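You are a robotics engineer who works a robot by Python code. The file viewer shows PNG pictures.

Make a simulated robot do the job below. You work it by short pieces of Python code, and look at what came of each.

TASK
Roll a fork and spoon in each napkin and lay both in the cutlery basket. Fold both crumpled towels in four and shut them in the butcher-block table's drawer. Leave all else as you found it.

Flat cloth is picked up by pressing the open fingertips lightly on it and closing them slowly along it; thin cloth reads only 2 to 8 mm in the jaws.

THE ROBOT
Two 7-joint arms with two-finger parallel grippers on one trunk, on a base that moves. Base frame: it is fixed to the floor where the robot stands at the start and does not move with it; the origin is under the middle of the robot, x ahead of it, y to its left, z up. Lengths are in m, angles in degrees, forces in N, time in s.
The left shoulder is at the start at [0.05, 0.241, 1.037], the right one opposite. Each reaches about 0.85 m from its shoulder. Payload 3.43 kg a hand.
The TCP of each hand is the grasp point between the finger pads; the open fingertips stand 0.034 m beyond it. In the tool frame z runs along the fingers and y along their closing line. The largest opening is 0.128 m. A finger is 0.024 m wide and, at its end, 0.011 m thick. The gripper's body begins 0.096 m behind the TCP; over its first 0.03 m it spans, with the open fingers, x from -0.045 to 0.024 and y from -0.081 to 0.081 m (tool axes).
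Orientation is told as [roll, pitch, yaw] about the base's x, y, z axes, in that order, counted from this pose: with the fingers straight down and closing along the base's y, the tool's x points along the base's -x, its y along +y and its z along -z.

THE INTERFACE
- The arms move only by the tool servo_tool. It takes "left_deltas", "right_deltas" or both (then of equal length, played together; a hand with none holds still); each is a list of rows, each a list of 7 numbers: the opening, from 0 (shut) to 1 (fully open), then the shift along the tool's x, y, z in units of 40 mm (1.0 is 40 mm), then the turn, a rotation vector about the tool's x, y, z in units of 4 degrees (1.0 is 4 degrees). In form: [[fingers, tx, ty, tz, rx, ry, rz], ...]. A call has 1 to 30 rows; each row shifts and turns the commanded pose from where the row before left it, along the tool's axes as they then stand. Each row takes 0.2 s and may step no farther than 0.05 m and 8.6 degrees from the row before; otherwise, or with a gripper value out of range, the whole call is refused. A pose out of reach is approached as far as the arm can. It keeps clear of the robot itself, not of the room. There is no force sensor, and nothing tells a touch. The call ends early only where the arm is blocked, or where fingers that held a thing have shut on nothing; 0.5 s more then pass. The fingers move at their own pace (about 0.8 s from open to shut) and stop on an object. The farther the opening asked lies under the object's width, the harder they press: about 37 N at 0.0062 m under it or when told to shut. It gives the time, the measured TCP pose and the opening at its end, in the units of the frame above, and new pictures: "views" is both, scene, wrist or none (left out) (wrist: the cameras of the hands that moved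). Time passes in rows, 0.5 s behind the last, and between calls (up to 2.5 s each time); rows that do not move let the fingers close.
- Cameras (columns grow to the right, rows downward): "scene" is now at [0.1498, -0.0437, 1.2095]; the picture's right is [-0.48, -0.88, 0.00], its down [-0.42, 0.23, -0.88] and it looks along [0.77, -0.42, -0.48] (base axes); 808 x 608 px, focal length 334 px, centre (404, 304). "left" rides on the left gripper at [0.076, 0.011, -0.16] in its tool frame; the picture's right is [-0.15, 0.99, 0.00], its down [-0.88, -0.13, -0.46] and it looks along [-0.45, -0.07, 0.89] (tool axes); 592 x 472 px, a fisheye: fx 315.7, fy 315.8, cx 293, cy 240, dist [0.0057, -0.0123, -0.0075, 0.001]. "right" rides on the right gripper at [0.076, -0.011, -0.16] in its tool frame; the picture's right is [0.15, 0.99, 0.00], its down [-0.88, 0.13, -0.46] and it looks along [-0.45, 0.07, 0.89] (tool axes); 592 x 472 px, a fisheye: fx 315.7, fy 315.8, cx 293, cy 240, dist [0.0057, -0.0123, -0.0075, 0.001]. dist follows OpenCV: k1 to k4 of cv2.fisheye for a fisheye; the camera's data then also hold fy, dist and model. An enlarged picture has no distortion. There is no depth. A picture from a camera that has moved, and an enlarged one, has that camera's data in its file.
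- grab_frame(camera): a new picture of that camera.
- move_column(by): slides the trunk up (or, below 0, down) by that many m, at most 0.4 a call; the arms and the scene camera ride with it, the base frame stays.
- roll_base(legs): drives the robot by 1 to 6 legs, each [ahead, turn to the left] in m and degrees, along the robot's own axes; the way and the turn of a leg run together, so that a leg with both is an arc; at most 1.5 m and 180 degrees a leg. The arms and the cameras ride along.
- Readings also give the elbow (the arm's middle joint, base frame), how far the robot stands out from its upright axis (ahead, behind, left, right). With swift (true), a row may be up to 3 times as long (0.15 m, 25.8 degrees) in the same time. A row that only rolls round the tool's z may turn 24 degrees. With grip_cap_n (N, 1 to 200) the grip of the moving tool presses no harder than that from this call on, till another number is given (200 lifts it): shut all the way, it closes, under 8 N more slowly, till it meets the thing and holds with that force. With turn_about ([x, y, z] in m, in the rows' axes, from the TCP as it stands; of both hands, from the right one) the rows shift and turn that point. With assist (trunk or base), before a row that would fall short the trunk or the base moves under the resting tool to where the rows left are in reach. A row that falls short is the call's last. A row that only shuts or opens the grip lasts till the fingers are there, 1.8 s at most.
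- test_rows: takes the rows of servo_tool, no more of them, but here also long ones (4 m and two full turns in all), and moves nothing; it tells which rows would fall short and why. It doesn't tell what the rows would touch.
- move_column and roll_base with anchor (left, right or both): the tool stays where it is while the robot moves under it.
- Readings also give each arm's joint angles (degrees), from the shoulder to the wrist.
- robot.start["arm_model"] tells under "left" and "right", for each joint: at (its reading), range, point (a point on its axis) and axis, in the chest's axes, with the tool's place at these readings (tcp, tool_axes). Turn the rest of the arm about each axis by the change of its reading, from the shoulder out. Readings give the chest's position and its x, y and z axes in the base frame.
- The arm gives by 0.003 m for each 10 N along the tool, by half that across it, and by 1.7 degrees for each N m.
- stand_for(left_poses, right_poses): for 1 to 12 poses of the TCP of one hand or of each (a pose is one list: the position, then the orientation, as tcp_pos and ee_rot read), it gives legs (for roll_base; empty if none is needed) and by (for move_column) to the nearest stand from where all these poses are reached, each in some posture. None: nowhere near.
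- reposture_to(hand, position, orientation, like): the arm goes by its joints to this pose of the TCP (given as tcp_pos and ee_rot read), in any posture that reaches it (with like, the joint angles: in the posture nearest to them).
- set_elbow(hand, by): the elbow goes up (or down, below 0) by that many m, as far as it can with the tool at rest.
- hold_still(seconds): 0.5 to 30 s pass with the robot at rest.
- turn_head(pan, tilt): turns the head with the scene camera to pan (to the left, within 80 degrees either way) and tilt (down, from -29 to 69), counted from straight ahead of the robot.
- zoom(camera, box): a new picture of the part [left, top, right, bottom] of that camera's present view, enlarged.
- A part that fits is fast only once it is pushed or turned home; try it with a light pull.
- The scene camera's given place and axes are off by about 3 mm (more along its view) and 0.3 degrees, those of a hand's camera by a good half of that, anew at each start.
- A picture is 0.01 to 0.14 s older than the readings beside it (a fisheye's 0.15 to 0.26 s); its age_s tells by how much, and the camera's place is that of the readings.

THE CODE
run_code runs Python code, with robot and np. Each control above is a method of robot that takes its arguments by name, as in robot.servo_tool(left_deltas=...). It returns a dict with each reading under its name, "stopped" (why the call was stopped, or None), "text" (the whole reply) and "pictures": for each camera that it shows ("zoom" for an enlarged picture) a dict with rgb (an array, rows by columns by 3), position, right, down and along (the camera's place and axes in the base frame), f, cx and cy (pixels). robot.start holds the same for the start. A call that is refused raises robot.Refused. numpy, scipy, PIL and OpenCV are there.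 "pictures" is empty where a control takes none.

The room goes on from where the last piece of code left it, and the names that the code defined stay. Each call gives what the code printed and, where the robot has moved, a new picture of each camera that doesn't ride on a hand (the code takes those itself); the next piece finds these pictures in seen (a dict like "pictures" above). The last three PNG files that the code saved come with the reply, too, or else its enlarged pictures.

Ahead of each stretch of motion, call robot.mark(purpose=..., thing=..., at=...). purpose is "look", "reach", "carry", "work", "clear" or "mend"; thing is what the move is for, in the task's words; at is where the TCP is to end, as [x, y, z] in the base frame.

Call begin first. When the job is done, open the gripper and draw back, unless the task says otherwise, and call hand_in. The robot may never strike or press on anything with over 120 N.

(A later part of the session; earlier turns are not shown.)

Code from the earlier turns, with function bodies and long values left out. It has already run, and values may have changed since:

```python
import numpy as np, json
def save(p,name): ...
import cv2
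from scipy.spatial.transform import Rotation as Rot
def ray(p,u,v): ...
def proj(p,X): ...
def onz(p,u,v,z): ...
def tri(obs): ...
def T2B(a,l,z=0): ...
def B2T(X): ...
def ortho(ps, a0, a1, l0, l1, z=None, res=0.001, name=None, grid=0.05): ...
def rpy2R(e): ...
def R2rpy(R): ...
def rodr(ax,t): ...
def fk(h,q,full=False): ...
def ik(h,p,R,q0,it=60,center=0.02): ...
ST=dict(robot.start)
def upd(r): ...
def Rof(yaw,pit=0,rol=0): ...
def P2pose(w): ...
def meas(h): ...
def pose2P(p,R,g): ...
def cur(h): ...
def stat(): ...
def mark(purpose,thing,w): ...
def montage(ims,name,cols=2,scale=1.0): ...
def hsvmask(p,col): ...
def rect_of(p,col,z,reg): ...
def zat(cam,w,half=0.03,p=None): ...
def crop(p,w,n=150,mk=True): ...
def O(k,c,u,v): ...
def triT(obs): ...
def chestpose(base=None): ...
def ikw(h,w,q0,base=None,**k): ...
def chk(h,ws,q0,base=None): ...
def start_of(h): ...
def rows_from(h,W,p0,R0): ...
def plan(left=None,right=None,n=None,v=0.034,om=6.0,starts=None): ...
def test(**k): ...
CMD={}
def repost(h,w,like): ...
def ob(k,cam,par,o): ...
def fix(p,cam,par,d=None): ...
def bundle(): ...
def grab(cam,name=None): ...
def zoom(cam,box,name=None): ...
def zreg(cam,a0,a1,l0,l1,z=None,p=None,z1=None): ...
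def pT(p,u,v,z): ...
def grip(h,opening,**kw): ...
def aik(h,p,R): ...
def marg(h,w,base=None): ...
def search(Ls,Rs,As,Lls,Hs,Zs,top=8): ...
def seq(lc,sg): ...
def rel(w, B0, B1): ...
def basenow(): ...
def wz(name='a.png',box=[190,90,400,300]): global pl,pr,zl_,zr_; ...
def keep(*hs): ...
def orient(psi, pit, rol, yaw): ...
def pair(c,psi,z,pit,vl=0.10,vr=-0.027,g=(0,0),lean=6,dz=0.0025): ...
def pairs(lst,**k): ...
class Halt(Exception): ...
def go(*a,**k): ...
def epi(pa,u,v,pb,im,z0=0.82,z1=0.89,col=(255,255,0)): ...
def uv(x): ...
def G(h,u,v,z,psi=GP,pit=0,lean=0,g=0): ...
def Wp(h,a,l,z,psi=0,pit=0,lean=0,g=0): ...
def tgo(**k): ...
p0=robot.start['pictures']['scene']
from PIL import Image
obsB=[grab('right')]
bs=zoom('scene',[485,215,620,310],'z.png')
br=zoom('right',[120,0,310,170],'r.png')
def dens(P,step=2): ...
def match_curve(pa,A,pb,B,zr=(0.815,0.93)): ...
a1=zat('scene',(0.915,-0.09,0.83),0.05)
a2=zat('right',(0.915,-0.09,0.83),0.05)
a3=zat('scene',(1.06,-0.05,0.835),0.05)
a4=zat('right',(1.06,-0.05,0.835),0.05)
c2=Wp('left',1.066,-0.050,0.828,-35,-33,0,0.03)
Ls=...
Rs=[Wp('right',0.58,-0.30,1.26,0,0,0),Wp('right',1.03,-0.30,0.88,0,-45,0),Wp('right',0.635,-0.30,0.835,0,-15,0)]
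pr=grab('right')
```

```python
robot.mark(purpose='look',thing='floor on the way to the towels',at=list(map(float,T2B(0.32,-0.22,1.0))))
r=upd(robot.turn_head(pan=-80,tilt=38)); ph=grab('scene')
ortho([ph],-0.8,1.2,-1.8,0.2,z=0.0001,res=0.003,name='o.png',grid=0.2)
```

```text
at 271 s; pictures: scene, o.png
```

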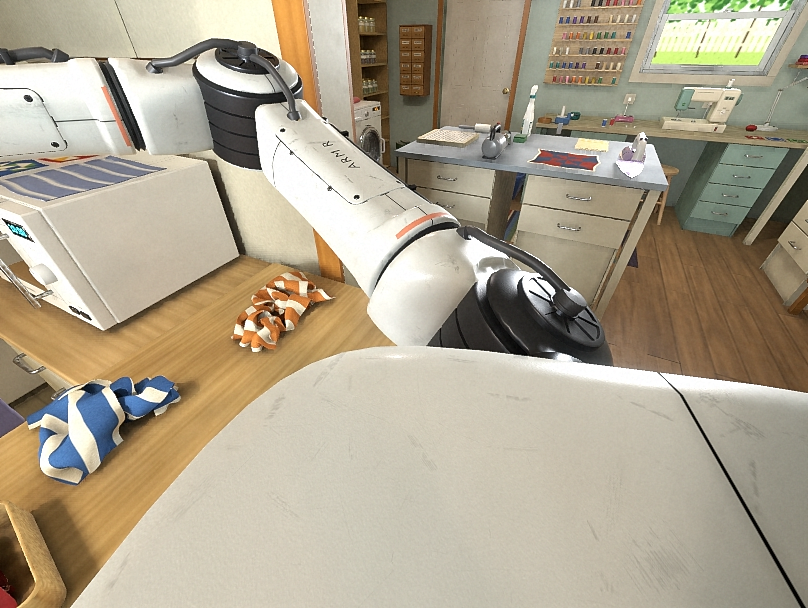

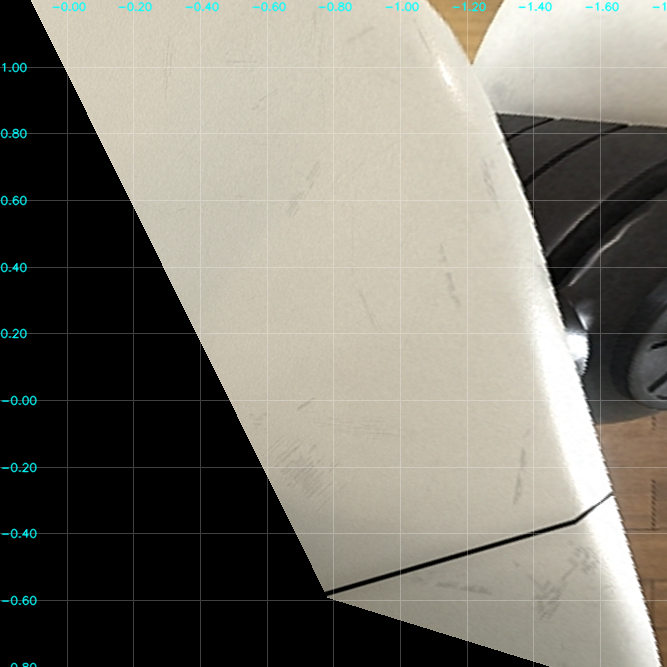

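```python
def sim_legs(B,legs):
    a,l,h=B; h=np.radians(h)
    for d,t in legs:
        t=np.radians(t); c=d*(np.sinc(t/2/np.pi)); a+=c*np.cos(h+t/2); l+=c*np.sin(h+t/2); h+=t
    return a,l,np.degrees(h)
B=basenow(); print(B)
from scipy.optimize import fsolve
f=lambda x: np.array(sim_legs(B[:3],[[x[0],22],[0,-38-B[2]-22],[x[1],38]])[:2])-[0.31,-0.20]
x=fsolve(f,[-0.27,0.3]); legs=[[float(x[0]),22],[0,float(-38-B[2]-22)],[float(x[1]),38]]; print(legs,sim_legs(B[:3],legs))
mark('reach','blue towel',[0.88,-0.03,1.0])
upd(robot.turn_head(pan=0,tilt=48))
r=upd(robot.roll_base(legs=legs)); print(r['stopped']); stat()
```

```text
(np.float64(0.2670697184972151), np.float64(0.024041952121620674), np.float64(16.4), np.float64(1.1682))
[[-0.27490686179370366, 22], [0, -76.4], [0.3075569069110038, 38]] (np.float64(0.31000000000000005), np.float64(-0.20000000000000004), np.float64(-6.3611093629270335e-15))
None
left [0.9008, -0.0181, 1.0002, -106.1202, -4.9392, -1.6403, 0.0351] [113.1, 25.8, -111.7, 68.9, 111.4, -82.7, -67.5]
right [0.8508, -0.4092, 1.0196, 73.9296, -7.5213, -2.0747, 0.0322] [115.2, 37.2, -105.2, 87.8, 102.7, -87.8, -25.5]
base [ 0.316 -0.199] 0.2 chest z 1.1682 t 280.1 out [0.64, 0.28, 0.43, 0.48]
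at 280 s; pictures: scene
```

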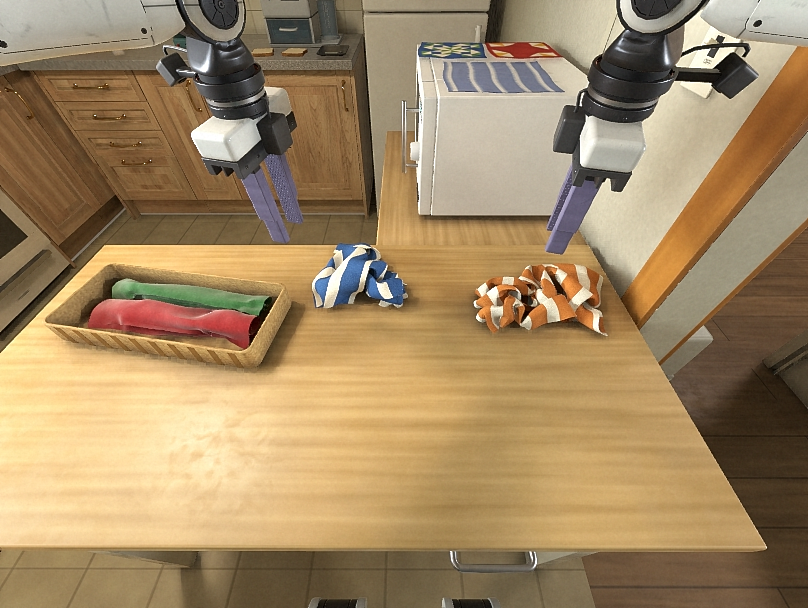

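```python
ps=grab('scene')
ortho([ps],0.48,1.14,-0.68,0.1,z=0.82,res=0.001,name='o.png',grid=0.05)
bs2=zreg('scene',0.88,1.10,-0.22,0.0,z1=0.88); bl=zreg('left',0.88,1.10,-0.22,0.0,z1=0.88)
montage([bs2['rgb'],bl['rgb']],'a.png',2)
os_=zreg('scene',0.80,1.04,-0.63,-0.32,z1=0.88); or_=zreg('right',0.80,1.04,-0.63,-0.32,z1=0.88)
montage([os_['rgb'],or_['rgb']],'b.png',2)
```

```text
at 280 s; pictures: o.png, a.png, b.png
```

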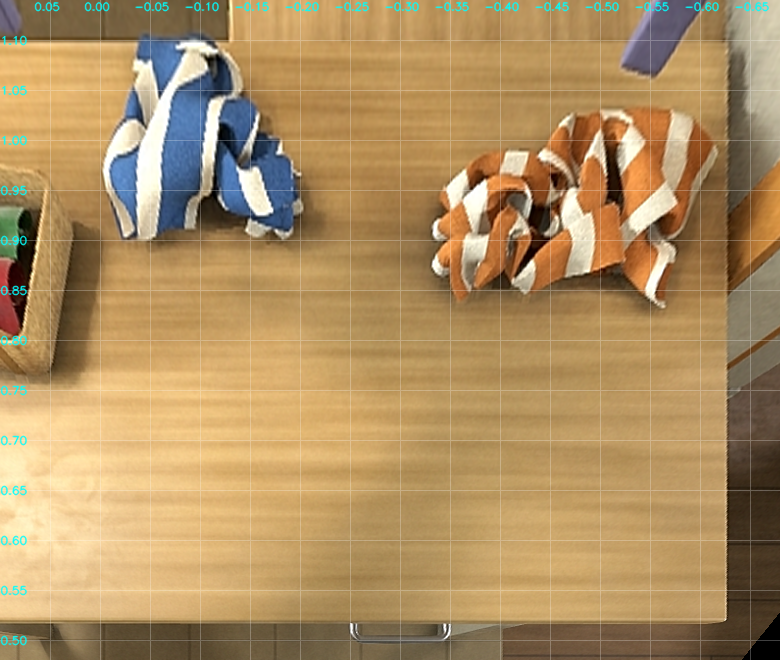

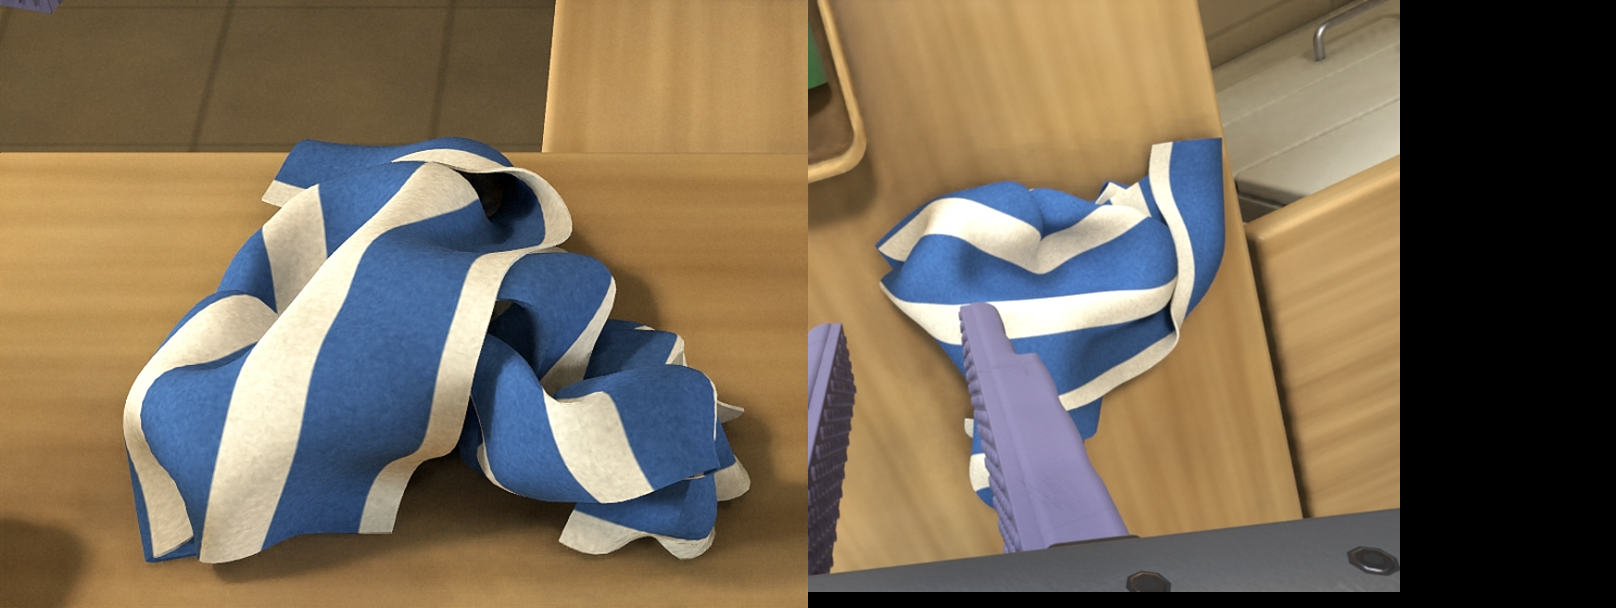

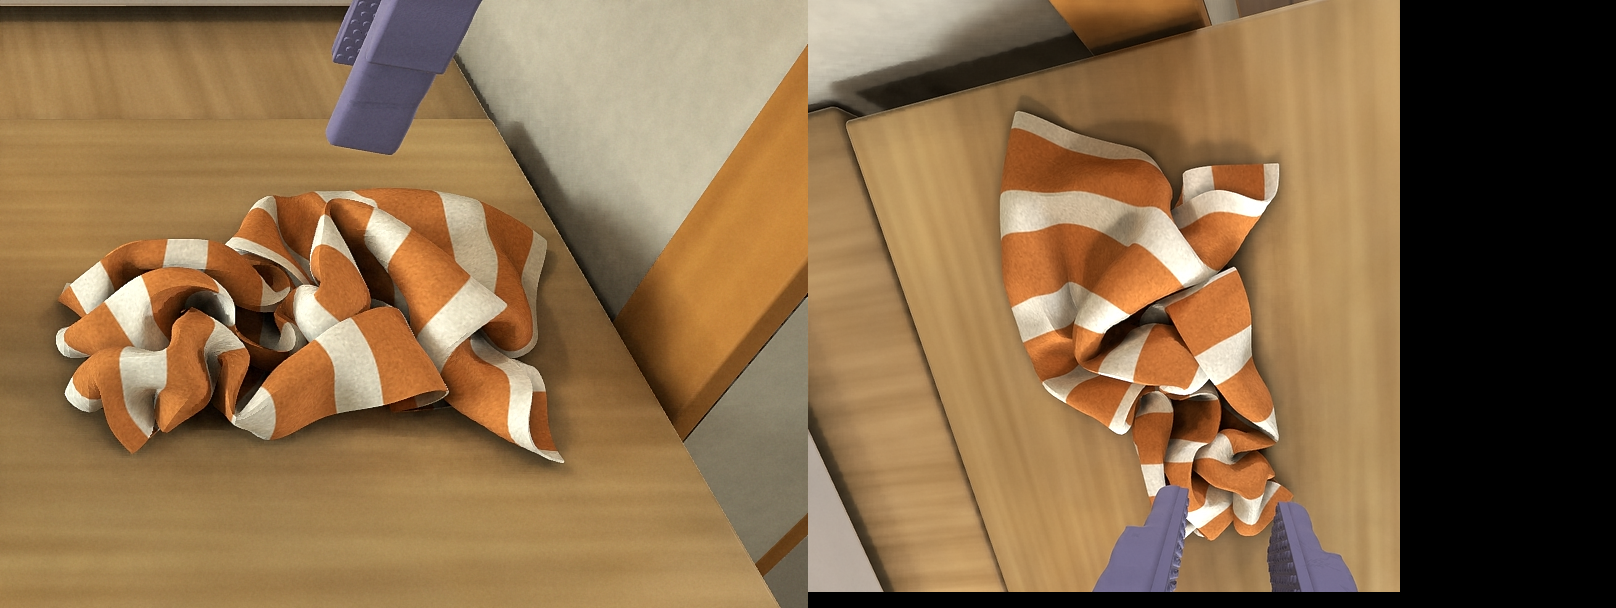

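```python
print('C2',triT([(bs2,262,200),(bl,345,144)]),triT([(br,225,474),(bl,345,144)]))
print('C2b',triT([(bs2,274,181),(bl,363,142)]),triT([(br,208,467),(bl,363,142)]))
print('C2c',triT([(bs2,300,141),(bl,413,138)]),triT([(br,167,443),(bl,413,138)]))
print('C1',triT([(bs2,392,533),(br,484,403)]),pT(bs2,392,533,0.822))
zc=zat('left',(1.055,-0.045,0.83),0.04); save(zc,'l.png')
ortho([zc],1.01,1.10,-0.10,0.0,z=0.83,res=0.00015,name='o.png',grid=0.01)
```

```text
C2 ([1.0558, -0.0368, 0.8307], [0.0002, 0.0002]) ([1.0574, -0.0378, 0.8269], [0.0003, 0.0003])
C2b ([1.0647, -0.0399, 0.8318], [0.0003, 0.0003]) ([1.0658, -0.0405, 0.8297], [0.0004, 0.0004])
C2c ([1.088, -0.0475, 0.8329], [0.0018, 0.0018]) ([1.0906, -0.0498, 0.8297], [0.0003, 0.0003])
C1 ([0.9101, -0.0963, 0.8211], [0.0006, 0.0006]) [ 0.9091 -0.0959  0.822 ]
at 280 s; pictures: l.png, o.png
```

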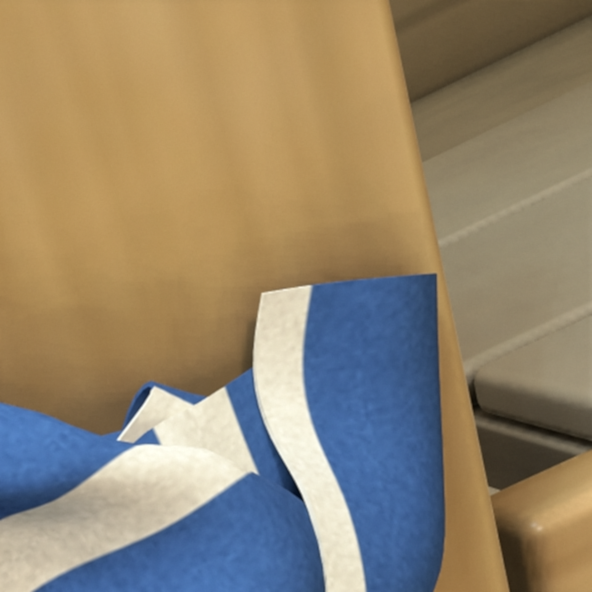

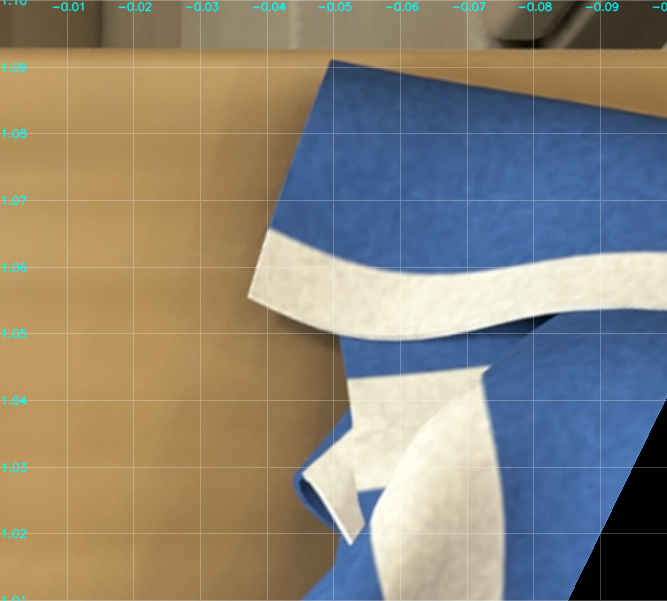

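```python
def tips(h,w=None):
    w=cur(h) if w is None else np.array(w,float); p,R=P2pose(w); g=w[6]
    t=p+0.034*R[:,2]
    return {(sy,sx):B2T(t+sy*g/2*R[:,1]+sx*0.012*R[:,0]).round(4).tolist() for sy in(1,-1) for sx in(1,-1)}
wg=Wp('left',1.0655,-0.040,0.829,-75,-8,-32,0.034)
print(tips('left',wg)); print(marg('left',wg))
wh=Wp('left',1.058,-0.040,0.853,-75,-8,-32,0.034)
Ls=[Wp('left',1.00,-0.03,0.94,-55,-8,-22,0.034),wh]
test(left=Ls+[wg])
```

```text
{(1, 1): [1.0795, -0.0528, 0.8377], (1, -1): [1.0603, -0.0597, 0.8251], (-1, 1): [1.0707, -0.0203, 0.8329], (-1, -1): [1.0515, -0.0272, 0.8203]}
(np.float64(37.681772632251054), array([  78.66054272,   14.68177263,  -90.29367779,   48.34613675,
         60.64141815,  -55.22159644, -119.46610703]))
13 rows: every row is in reach
at 280 s; pictures: scene
```

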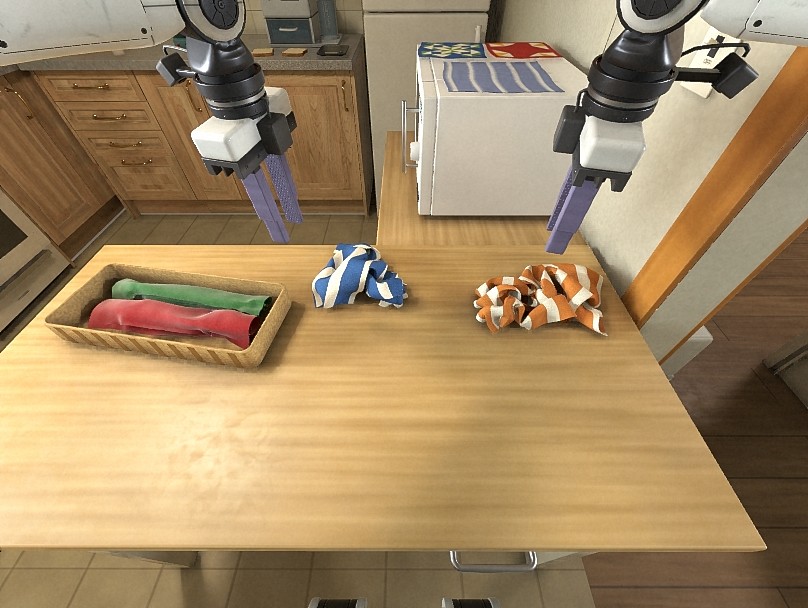

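```python
mark('reach','blue towel corner',wg)
go(left=Ls)
zl=zoom('left',[200,100,390,290],'l.png')
zs=zat('scene',(1.055,-0.045,0.84),0.07); save(zs,'z.png')
```

```text
left 12 rows -> [1.0582, -0.0403, 0.8534, -163.2625, -32.9402, 1.4769, 0.0351] err [0.0002, -0.0003, 0.0004] [93.8, 14.0, -119.4, 54.2, 82.9, -46.1, -112.1]
at 283 s; pictures: scene, l.png, z.png
```

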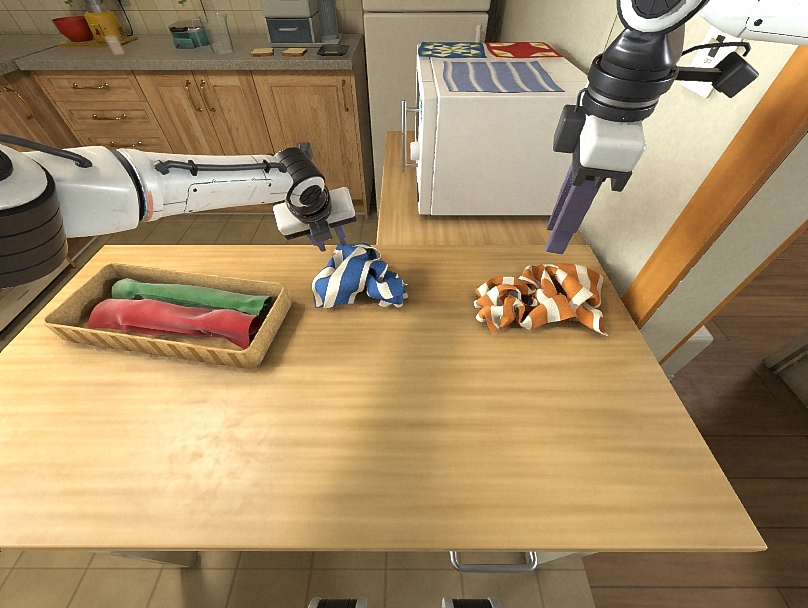

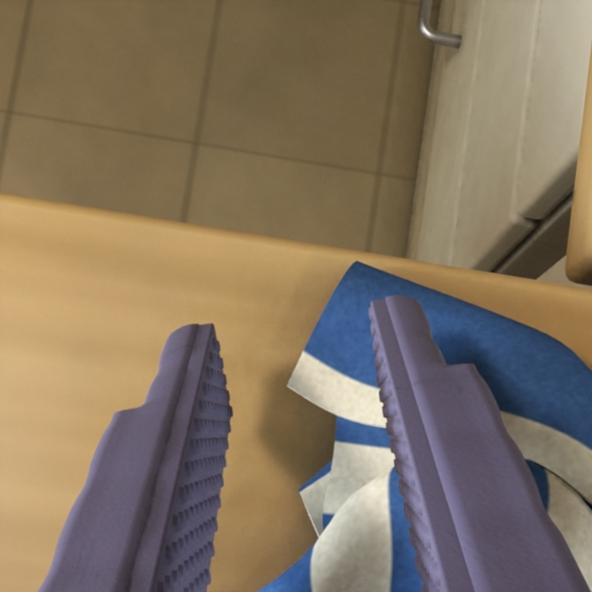

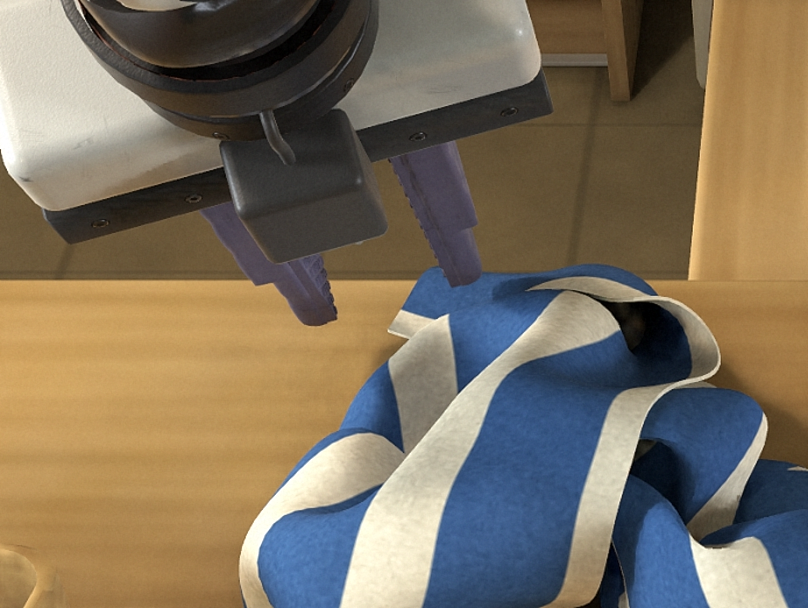

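```python
go(left=[Wp('left',1.0645,-0.040,0.8282,-75,-8,-32,0.034)],n=[3],starts=keep('left'))
zl0=zoom('left',[230,130,360,260])
go(left=[Wp('left',1.0655,-0.0435,0.8268,-75,-7,-32,0.018),Wp('left',1.0665,-0.046,0.8275,-75,-4,-32,0.0)],n=[3,4],starts=keep('left'))
grip('left',0)
zl=zoom('left',[230,130,360,260]); montage([zl0['rgb'],zl['rgb']],'a.png',2)
zs=zat('scene',(1.055,-0.045,0.84),0.07); save(zs,'z.png')
```

```text
left 3 rows -> [1.0642, -0.0401, 0.8299, -163.0946, -32.9357, 1.5857, 0.0353] err [-0.0003, -0.0001, 0.0017] [90.0, 12.0, -118.7, 48.9, 82.7, -44.4, -114.1]
left 7 rows -> [1.066, -0.0461, 0.8291, -165.2144, -32.2797, 4.3878, 0.0018] err [-0.0005, -0.0001, 0.0016] [89.4, 8.2, -119.0, 44.7, 82.6, -47.5, -115.8]
grip [0.0018]
at 286 s; pictures: scene, a.png, z.png
```

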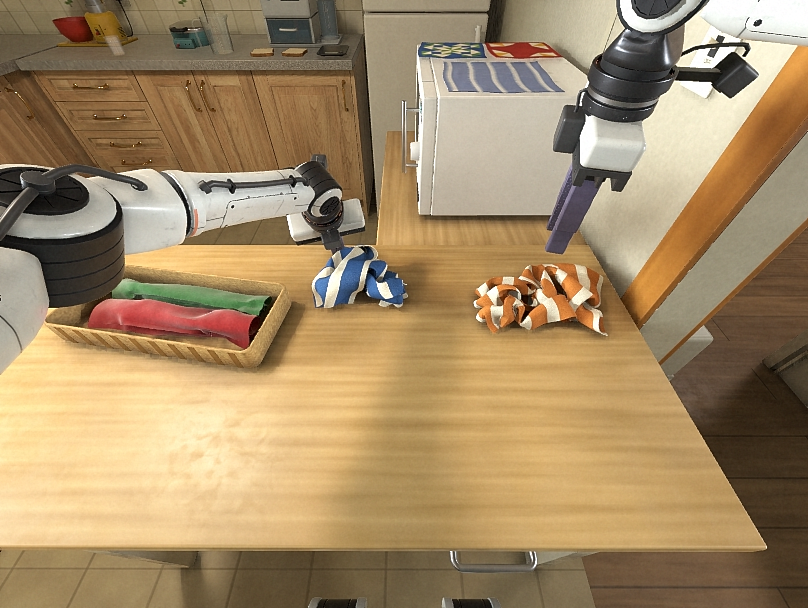

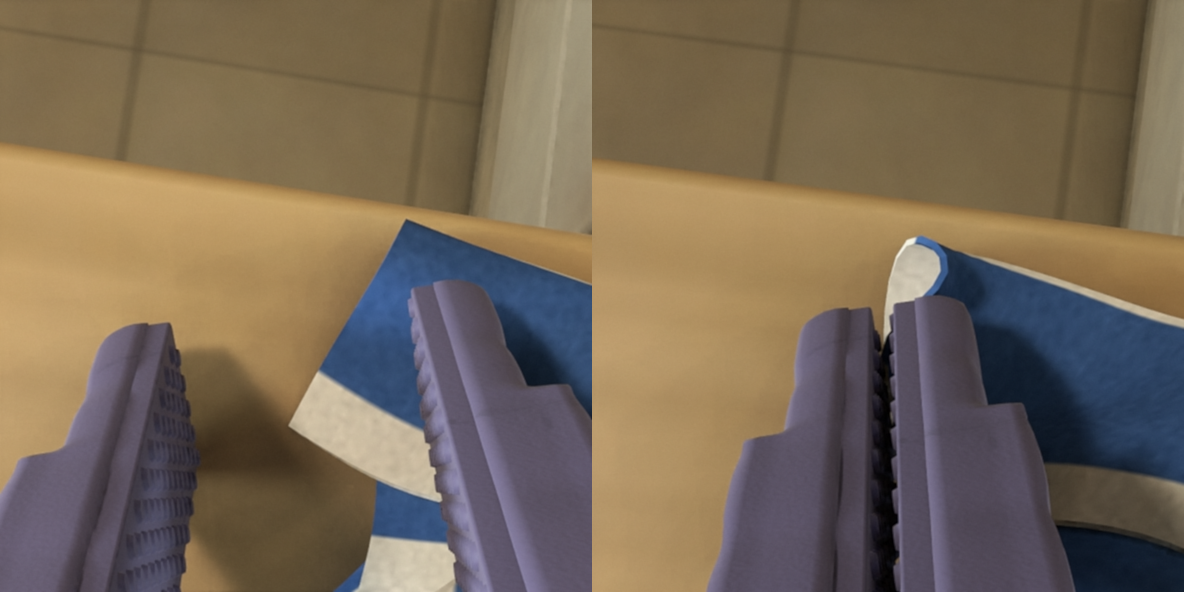

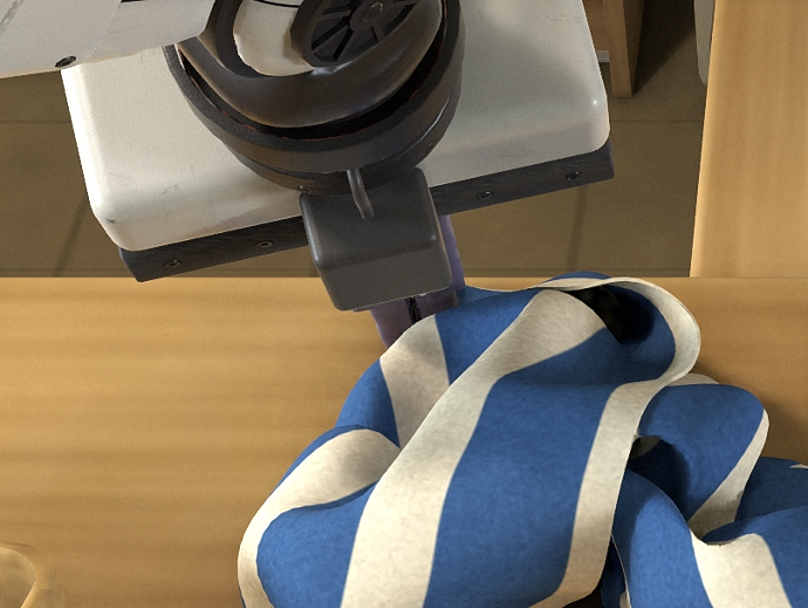

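```python
mark('work','blue towel',[0.78,-0.10,1.22])
tgo(left=[Wp('left',1.055,-0.046,0.865,-72,-4,-32,0.0),Wp('left',1.00,-0.055,0.96,-55,-8,-22,0.0)],n=[3,4],starts=keep('left'))
print(ST['left_grip_width'])
zl=zoom('left',[180,80,410,310],'l.png')
zs=zat('scene',(1.0,-0.07,0.90),0.16); save(zs,'z.png')
```

```text
left 7 rows -> [1.0002, -0.0548, 0.9605, -144.8869, -22.4454, 6.3769, 0.0018] err [0.0002, 0.0002, 0.0005] [105.8, 13.2, -113.5, 59.3, 92.7, -69.9, -97.3]
0.0018
at 288 s; pictures: scene, l.png, z.png
```

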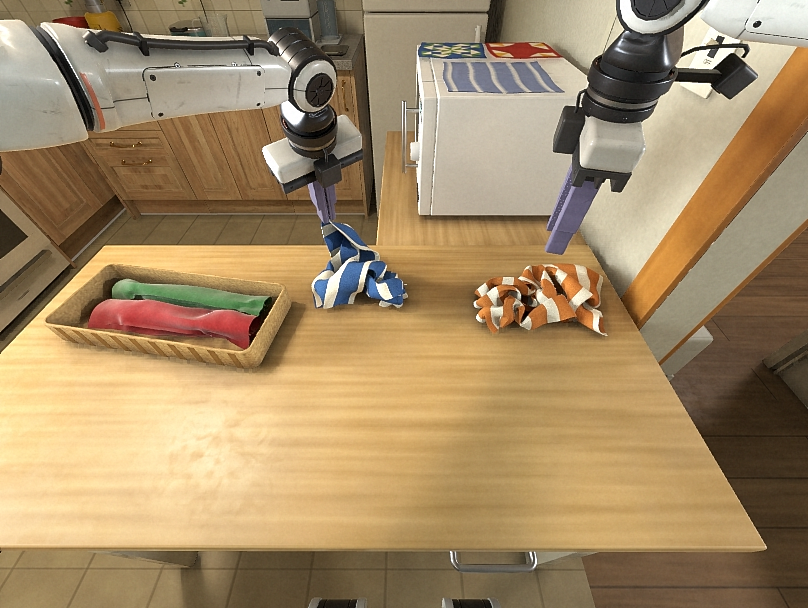

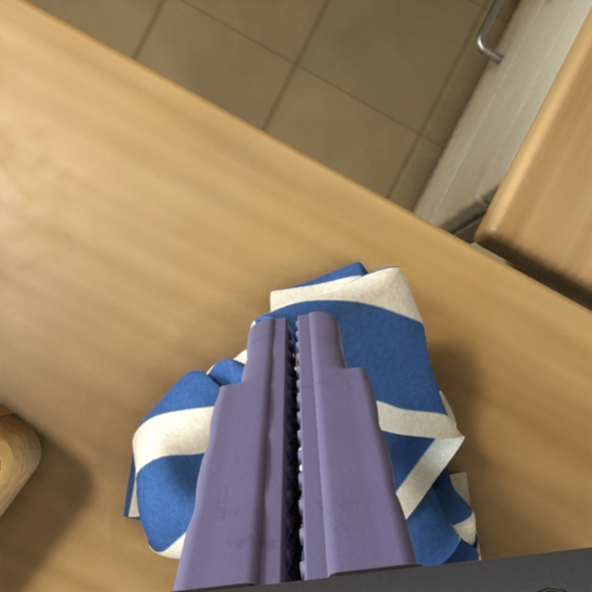

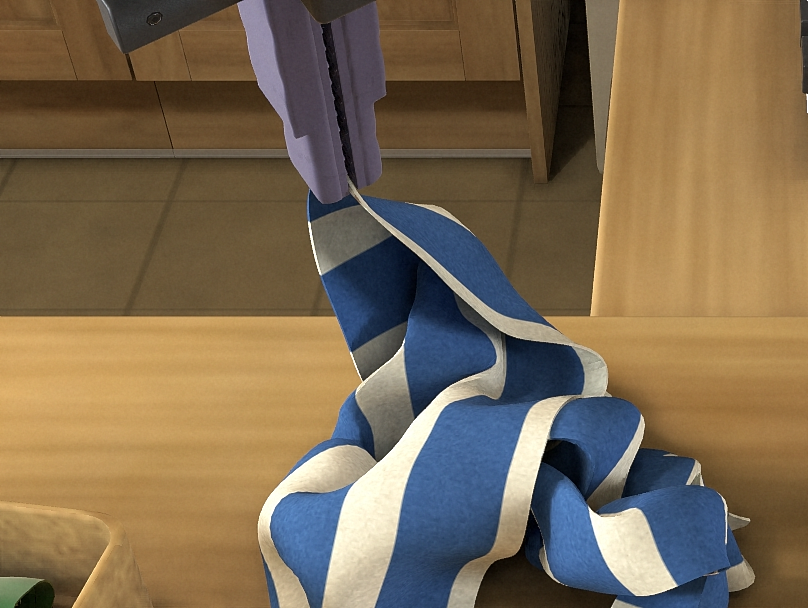

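```python
Ls=[Wp('left',0.92,-0.07,1.09,-35,-15,-5,0.0),Wp('left',0.80,-0.09,1.21,-10,-20,18,0.0)]
print([marg('left',w)[0] for w in Ls])
tgo(left=Ls,starts=keep('left'))
print(ST['left_grip_width'])
zs=zreg('scene',0.74,0.92,-0.26,0.04,z=0.82,z1=1.22); save(zs,'z.png')
pr=grab('right'); save(pr,'r.png')
```

```text
[np.float64(33.833241669615674), np.float64(32.48898328198047)]
left 10 rows -> [0.8004, -0.0901, 1.2105, -100.0005, -16.6544, -20.9358, 0.0018] err [0.0004, -0.0001, 0.0005] [132.6, 38.8, -96.5, 89.0, 123.3, -83.8, -48.8]
0.0018
at 291 s; pictures: scene, z.png, r.png
```

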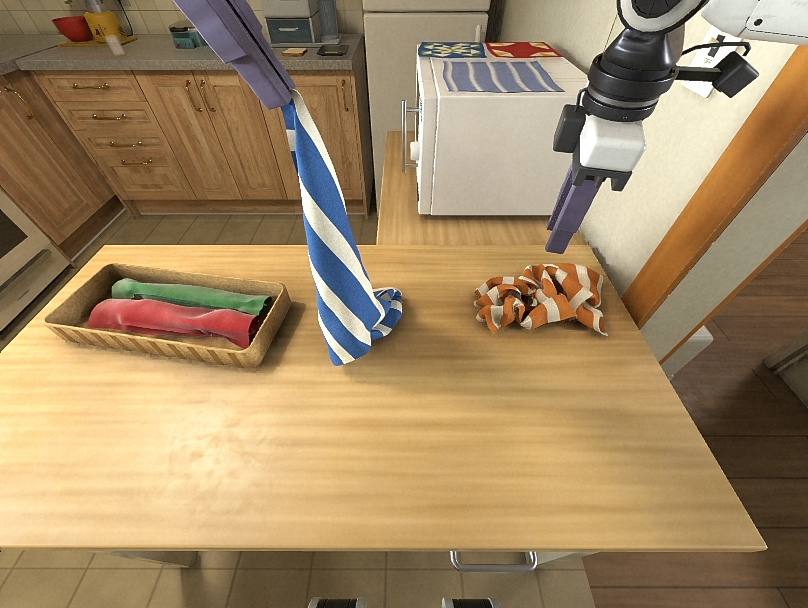

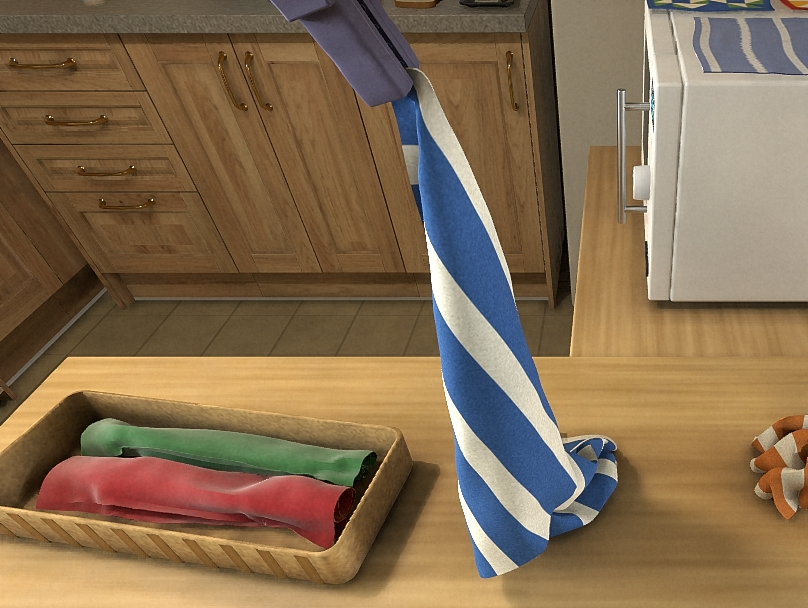

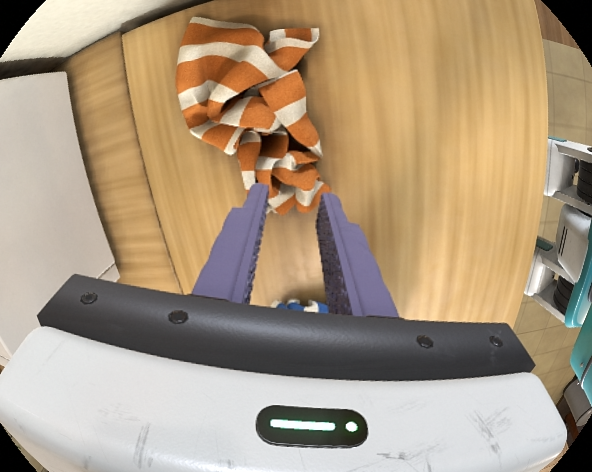

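```python
wR=Wp('right',0.83,-0.27,0.96,0,-10,58,0.05)
print(marg('right',wR))
mark('reach','blue towel corner',wR)
tgo(right=[wR],starts=keep('right'))
pr=grab('right'); pl=grab('left'); montage([pl['rgb'],pr['rgb']],'w.png',2)
zs=zreg('scene',0.76,0.90,-0.22,-0.04,z=0.82,z1=1.02); save(zs,'z.png')
zr=zreg('right',0.76,0.92,-0.16,-0.08,z=0.82,z1=1.08); save(zr,'r.png')
```

```text
(np.float64(40.003767074816054), array([ 66.96649193,  51.75349206, -69.74432031,  93.02007251,
       123.99623293, -54.7429936 , -72.12880527]))
right 10 rows -> [0.7741, -0.6371, 0.9592, 62.974, -32.2339, 52.0777, 0.0482] err [-0.0559, -0.3671, -0.0008] [87.5, 85.2, -100.6, 68.8, 154.6, -78.9, -109.3]
at 293 s; pictures: scene, w.png, z.png, r.png
```

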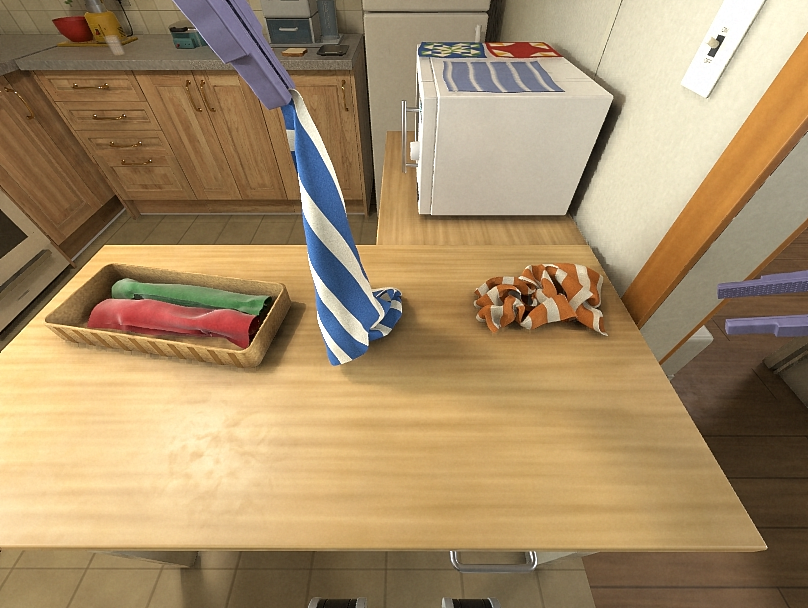

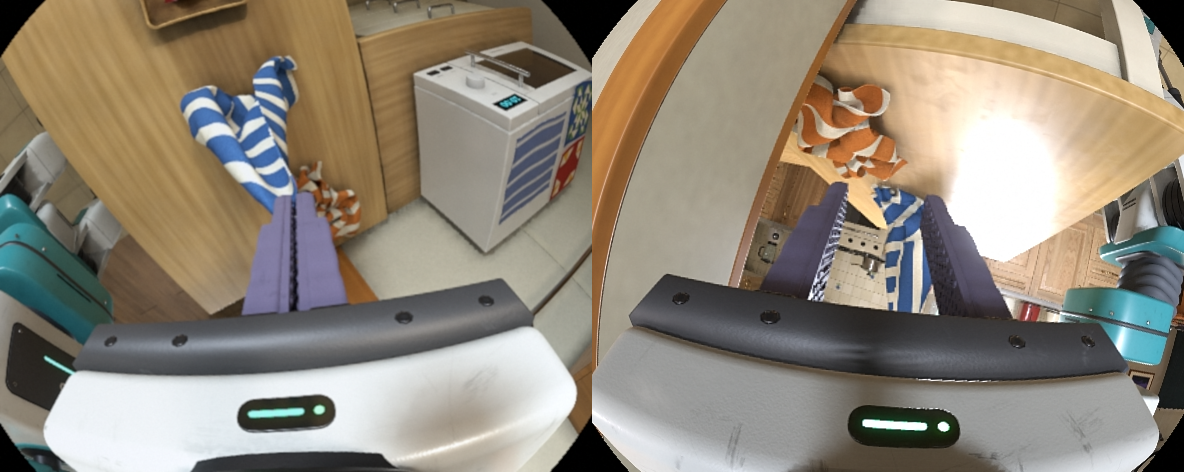

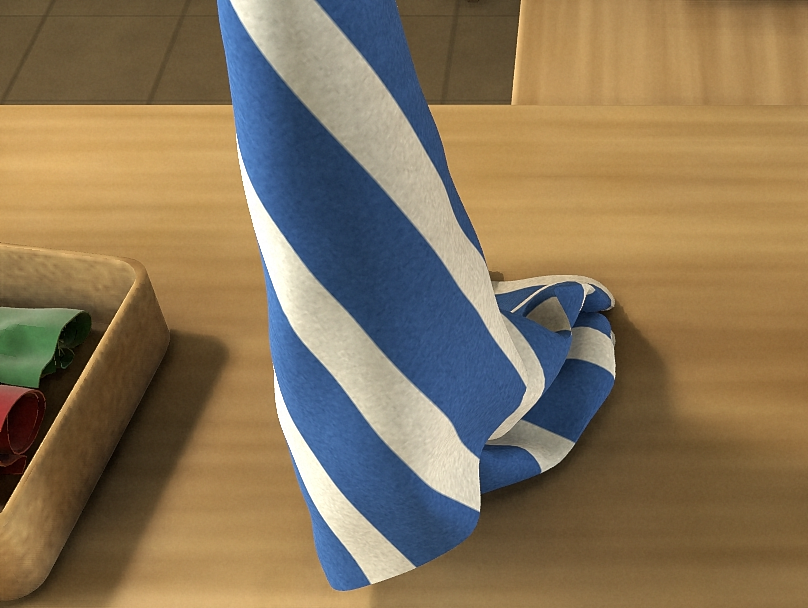

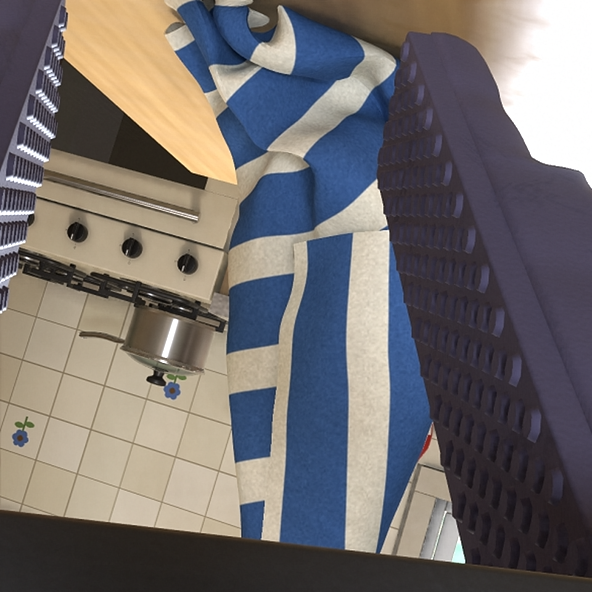

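```python
w_old=np.array(Wp('right',0.84,-0.03,1.02,0,-8,0,0.034)); w_act=np.array([0.8508,-0.4092,1.0196,73.9296,-7.5213,-2.0747,0.032])
p0_,R0=P2pose(w_old); p1_,R1=P2pose(np.array(wR,float)); pa_,Ra=P2pose(w_act)
pe=pa_+Ra@R0.T@(p1_-p0_); Re=Ra@R0.T@R1; pn,Rn=P2pose(cur('right'))
print('deviation from free motion',(pn-pe).round(4),np.degrees(Rot.from_matrix(Re.T@Rn).magnitude()).round(2))
def keep(*hs):
    out={}
    for h in (hs or ('left','right')):
        c=start_of(h)
        if np.linalg.norm(c[:3]-CMD[h][:3])>0.012 or np.linalg.norm(c[3:6]-CMD[h][3:6])>4: print('stale',h); CMD[h]=c
        out[h]=CMD[h].copy()
    return out
CMD['right']=start_of('right')
zr1=zr; prA=pr
zl=zreg('left',0.78,0.92,-0.16,-0.08,z=0.88,z1=1.0); 
im=np.ascontiguousarray(zl['rgb']).copy()
def rayT(p,u,v,ts):
    X=onz(p,u,v,0.5); o=np.array(p['position']); d=(X-o)/np.linalg.norm(X-o); return [o+t*d for t in ts]
for t,X in zip(np.arange(0.6,0.85,0.02),rayT(zr1,293,242,np.arange(0.6,0.85,0.02))):
    q=proj(zl,X); print(round(t,2),B2T(X).round(3)); cv2.circle(im,(int(q[0]),int(q[1])),2,(255,0,0),-1)
Image.fromarray(im).save('l.png')
```

```text
deviation from free motion [-0.0002 -0.0003 -0.    ] 0.27
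0.6 [ 0.831 -0.243  0.939]
0.62 [ 0.834 -0.224  0.936]
0.64 [ 0.838 -0.204  0.934]
0.66 [ 0.842 -0.185  0.932]
0.68 [ 0.845 -0.165  0.93 ]
0.7 [ 0.849 -0.146  0.928]
0.72 [ 0.853 -0.126  0.926]
0.74 [ 0.856 -0.107  0.924]
0.76 [ 0.86  -0.087  0.922]
0.78 [ 0.864 -0.067  0.92 ]
0.8 [ 0.867 -0.048  0.918]
0.82 [ 0.871 -0.028  0.916]
0.84 [ 0.875 -0.009  0.914]
at 293 s; pictures: l.png
```

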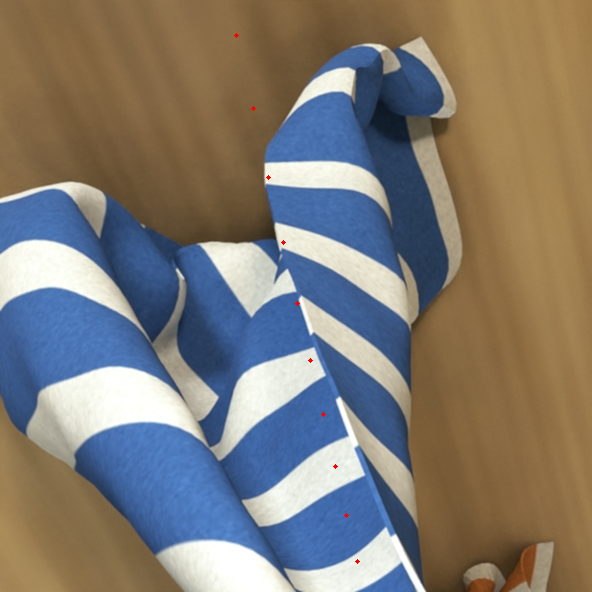

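```python
print(zr1['f'], 36/zr1['f']*0.72, 47/zr1['f']*0.72)
for psi,pit,lean in [(-85,-45,-10),(-85,-35,-20),(-85,-50,0),(-85,-30,-10),(-70,-40,-10)]:
    w=Wp('left',0.75,-0.09,1.30,psi,pit,lean,0); m,q=marg('left',w); print(psi,pit,lean,round(m),q.round())
for psi,pit,lean in [(25,0,55),(35,0,55),(15,0,55),(35,0,70)]:
    w=Wp('right',0.76,-0.14,1.02,psi,pit,lean,0.05); m,q=marg('right',w); print(psi,pit,lean,round(m),q.round())
```

```text
1360.4 0.019053219641281975 0.02487503675389591
-85 -45 -10 31 [ 125.   50.  -76.   91.  131.  -84. -113.]
-85 -35 -20 31 [ 136.   47.  -83.   95.  124.  -84. -107.]
-85 -50 0 26 [ 119.   48.  -73.   83.  138.  -88. -120.]
-85 -30 -10 24 [ 141.   39.  -95.   81.  136.  -91. -119.]
-70 -40 -10 33 [136.  48. -85.  96. 126. -82. -96.]
25 0 55 36 [ 77.  25. -68.  78. 124. -79. -64.]
35 0 55 29 [ 84.  19. -77.  65. 134. -86. -78.]
15 0 55 45 [ 75.  31. -67.  90. 119. -69. -53.]
35 0 70 25 [ 74.  18. -69.  59. 139. -89. -84.]
at 293 s; pictures: none, as the robot has not moved
```

```python
Ls=[Wp('left',0.775,-0.09,1.265,-45,-32,5,0),Wp('left',0.75,-0.09,1.30,-85,-40,-10,0)]
Rs=[Wp('right',0.77,-0.47,0.995,-3,-6,57,0.05),Wp('right',0.785,-0.30,1.03,15,0,55,0.05)]
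mark('reach','blue towel corner',Rs[-1])
tgo(left=Ls,right=Rs,starts=keep())
pr=grab('right'); pl=grab('left'); montage([pl['rgb'],pr['rgb']],'w.png',2)
zs=zreg('scene',0.70,0.84,-0.22,0.0,z=0.82,z1=1.15); save(zs,'z.png')
```

```text
left 14 rows -> [0.7503, -0.0899, 1.3007, -165.3717, -16.9686, -37.9058, 0.0018] err [0.0003, 0.0001, 0.0007] [128.6, 46.6, -79.2, 87.8, 130.6, -87.4, -113.6]
right 14 rows -> [0.7831, -0.2999, 1.0299, 115.5789, 20.8227, 52.1458, 0.0482] err [-0.0019, 0.0001, -0.0001] [94.3, 49.7, -93.7, 83.2, 146.5, -75.3, -79.3]
at 297 s; pictures: scene, w.png, z.png
```

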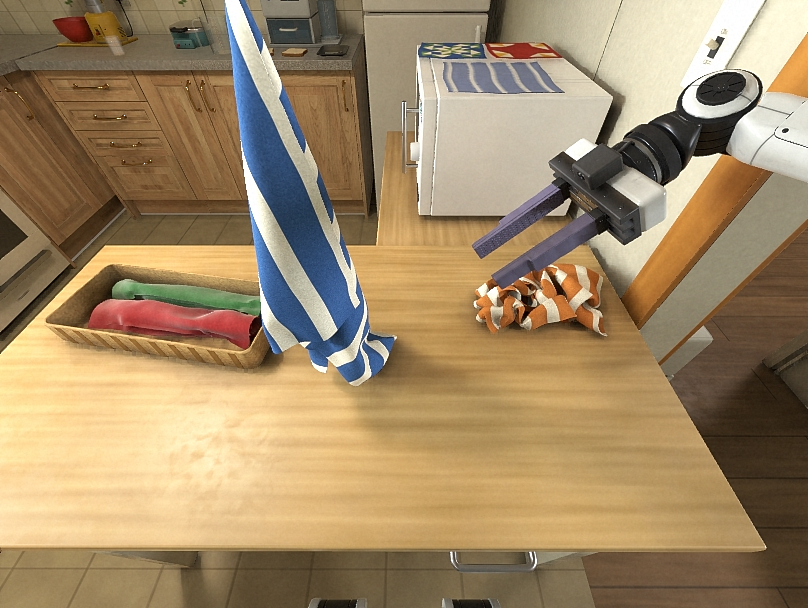

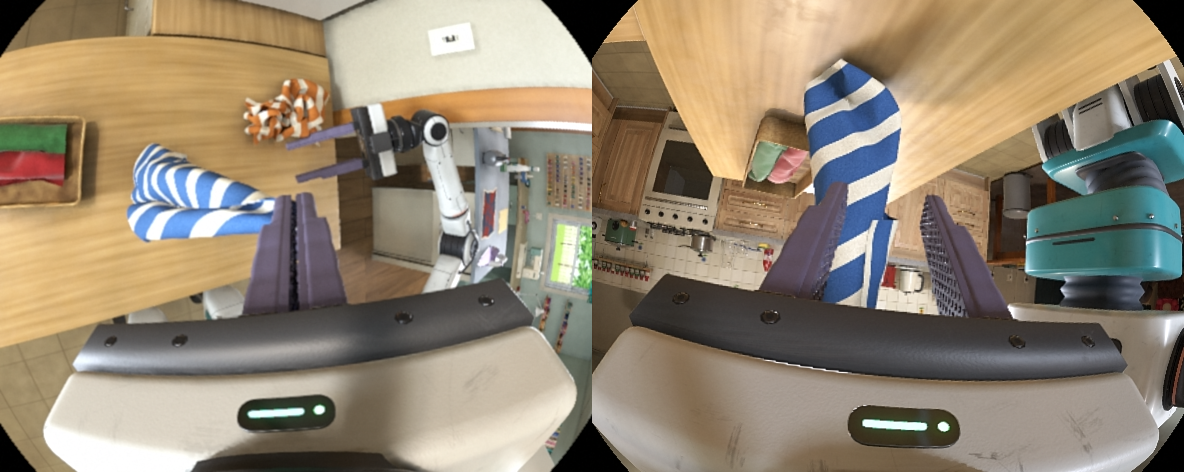

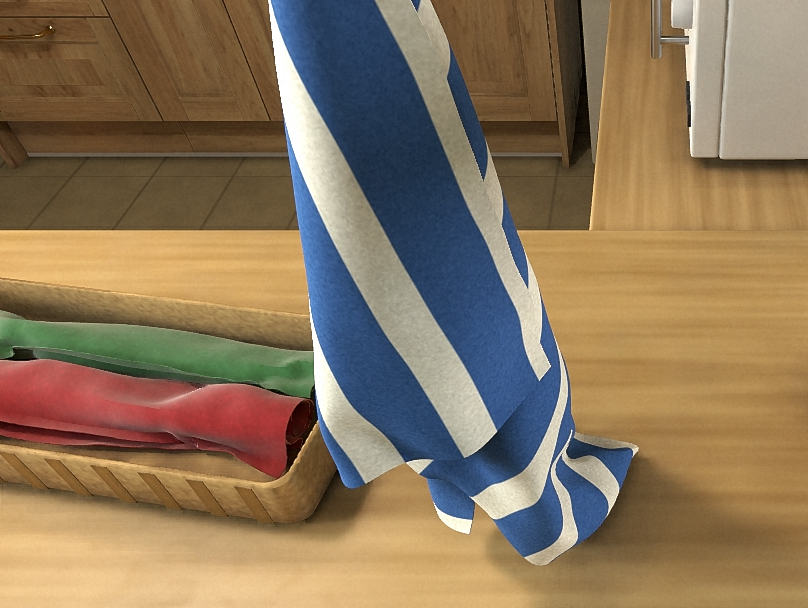

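```python
zr=zoom('right',[235,180,345,290],'r.png')
zs2=zoom('scene',[290,250,400,360],'z.png')
```

```text
at 297 s; pictures: r.png, z.png
```

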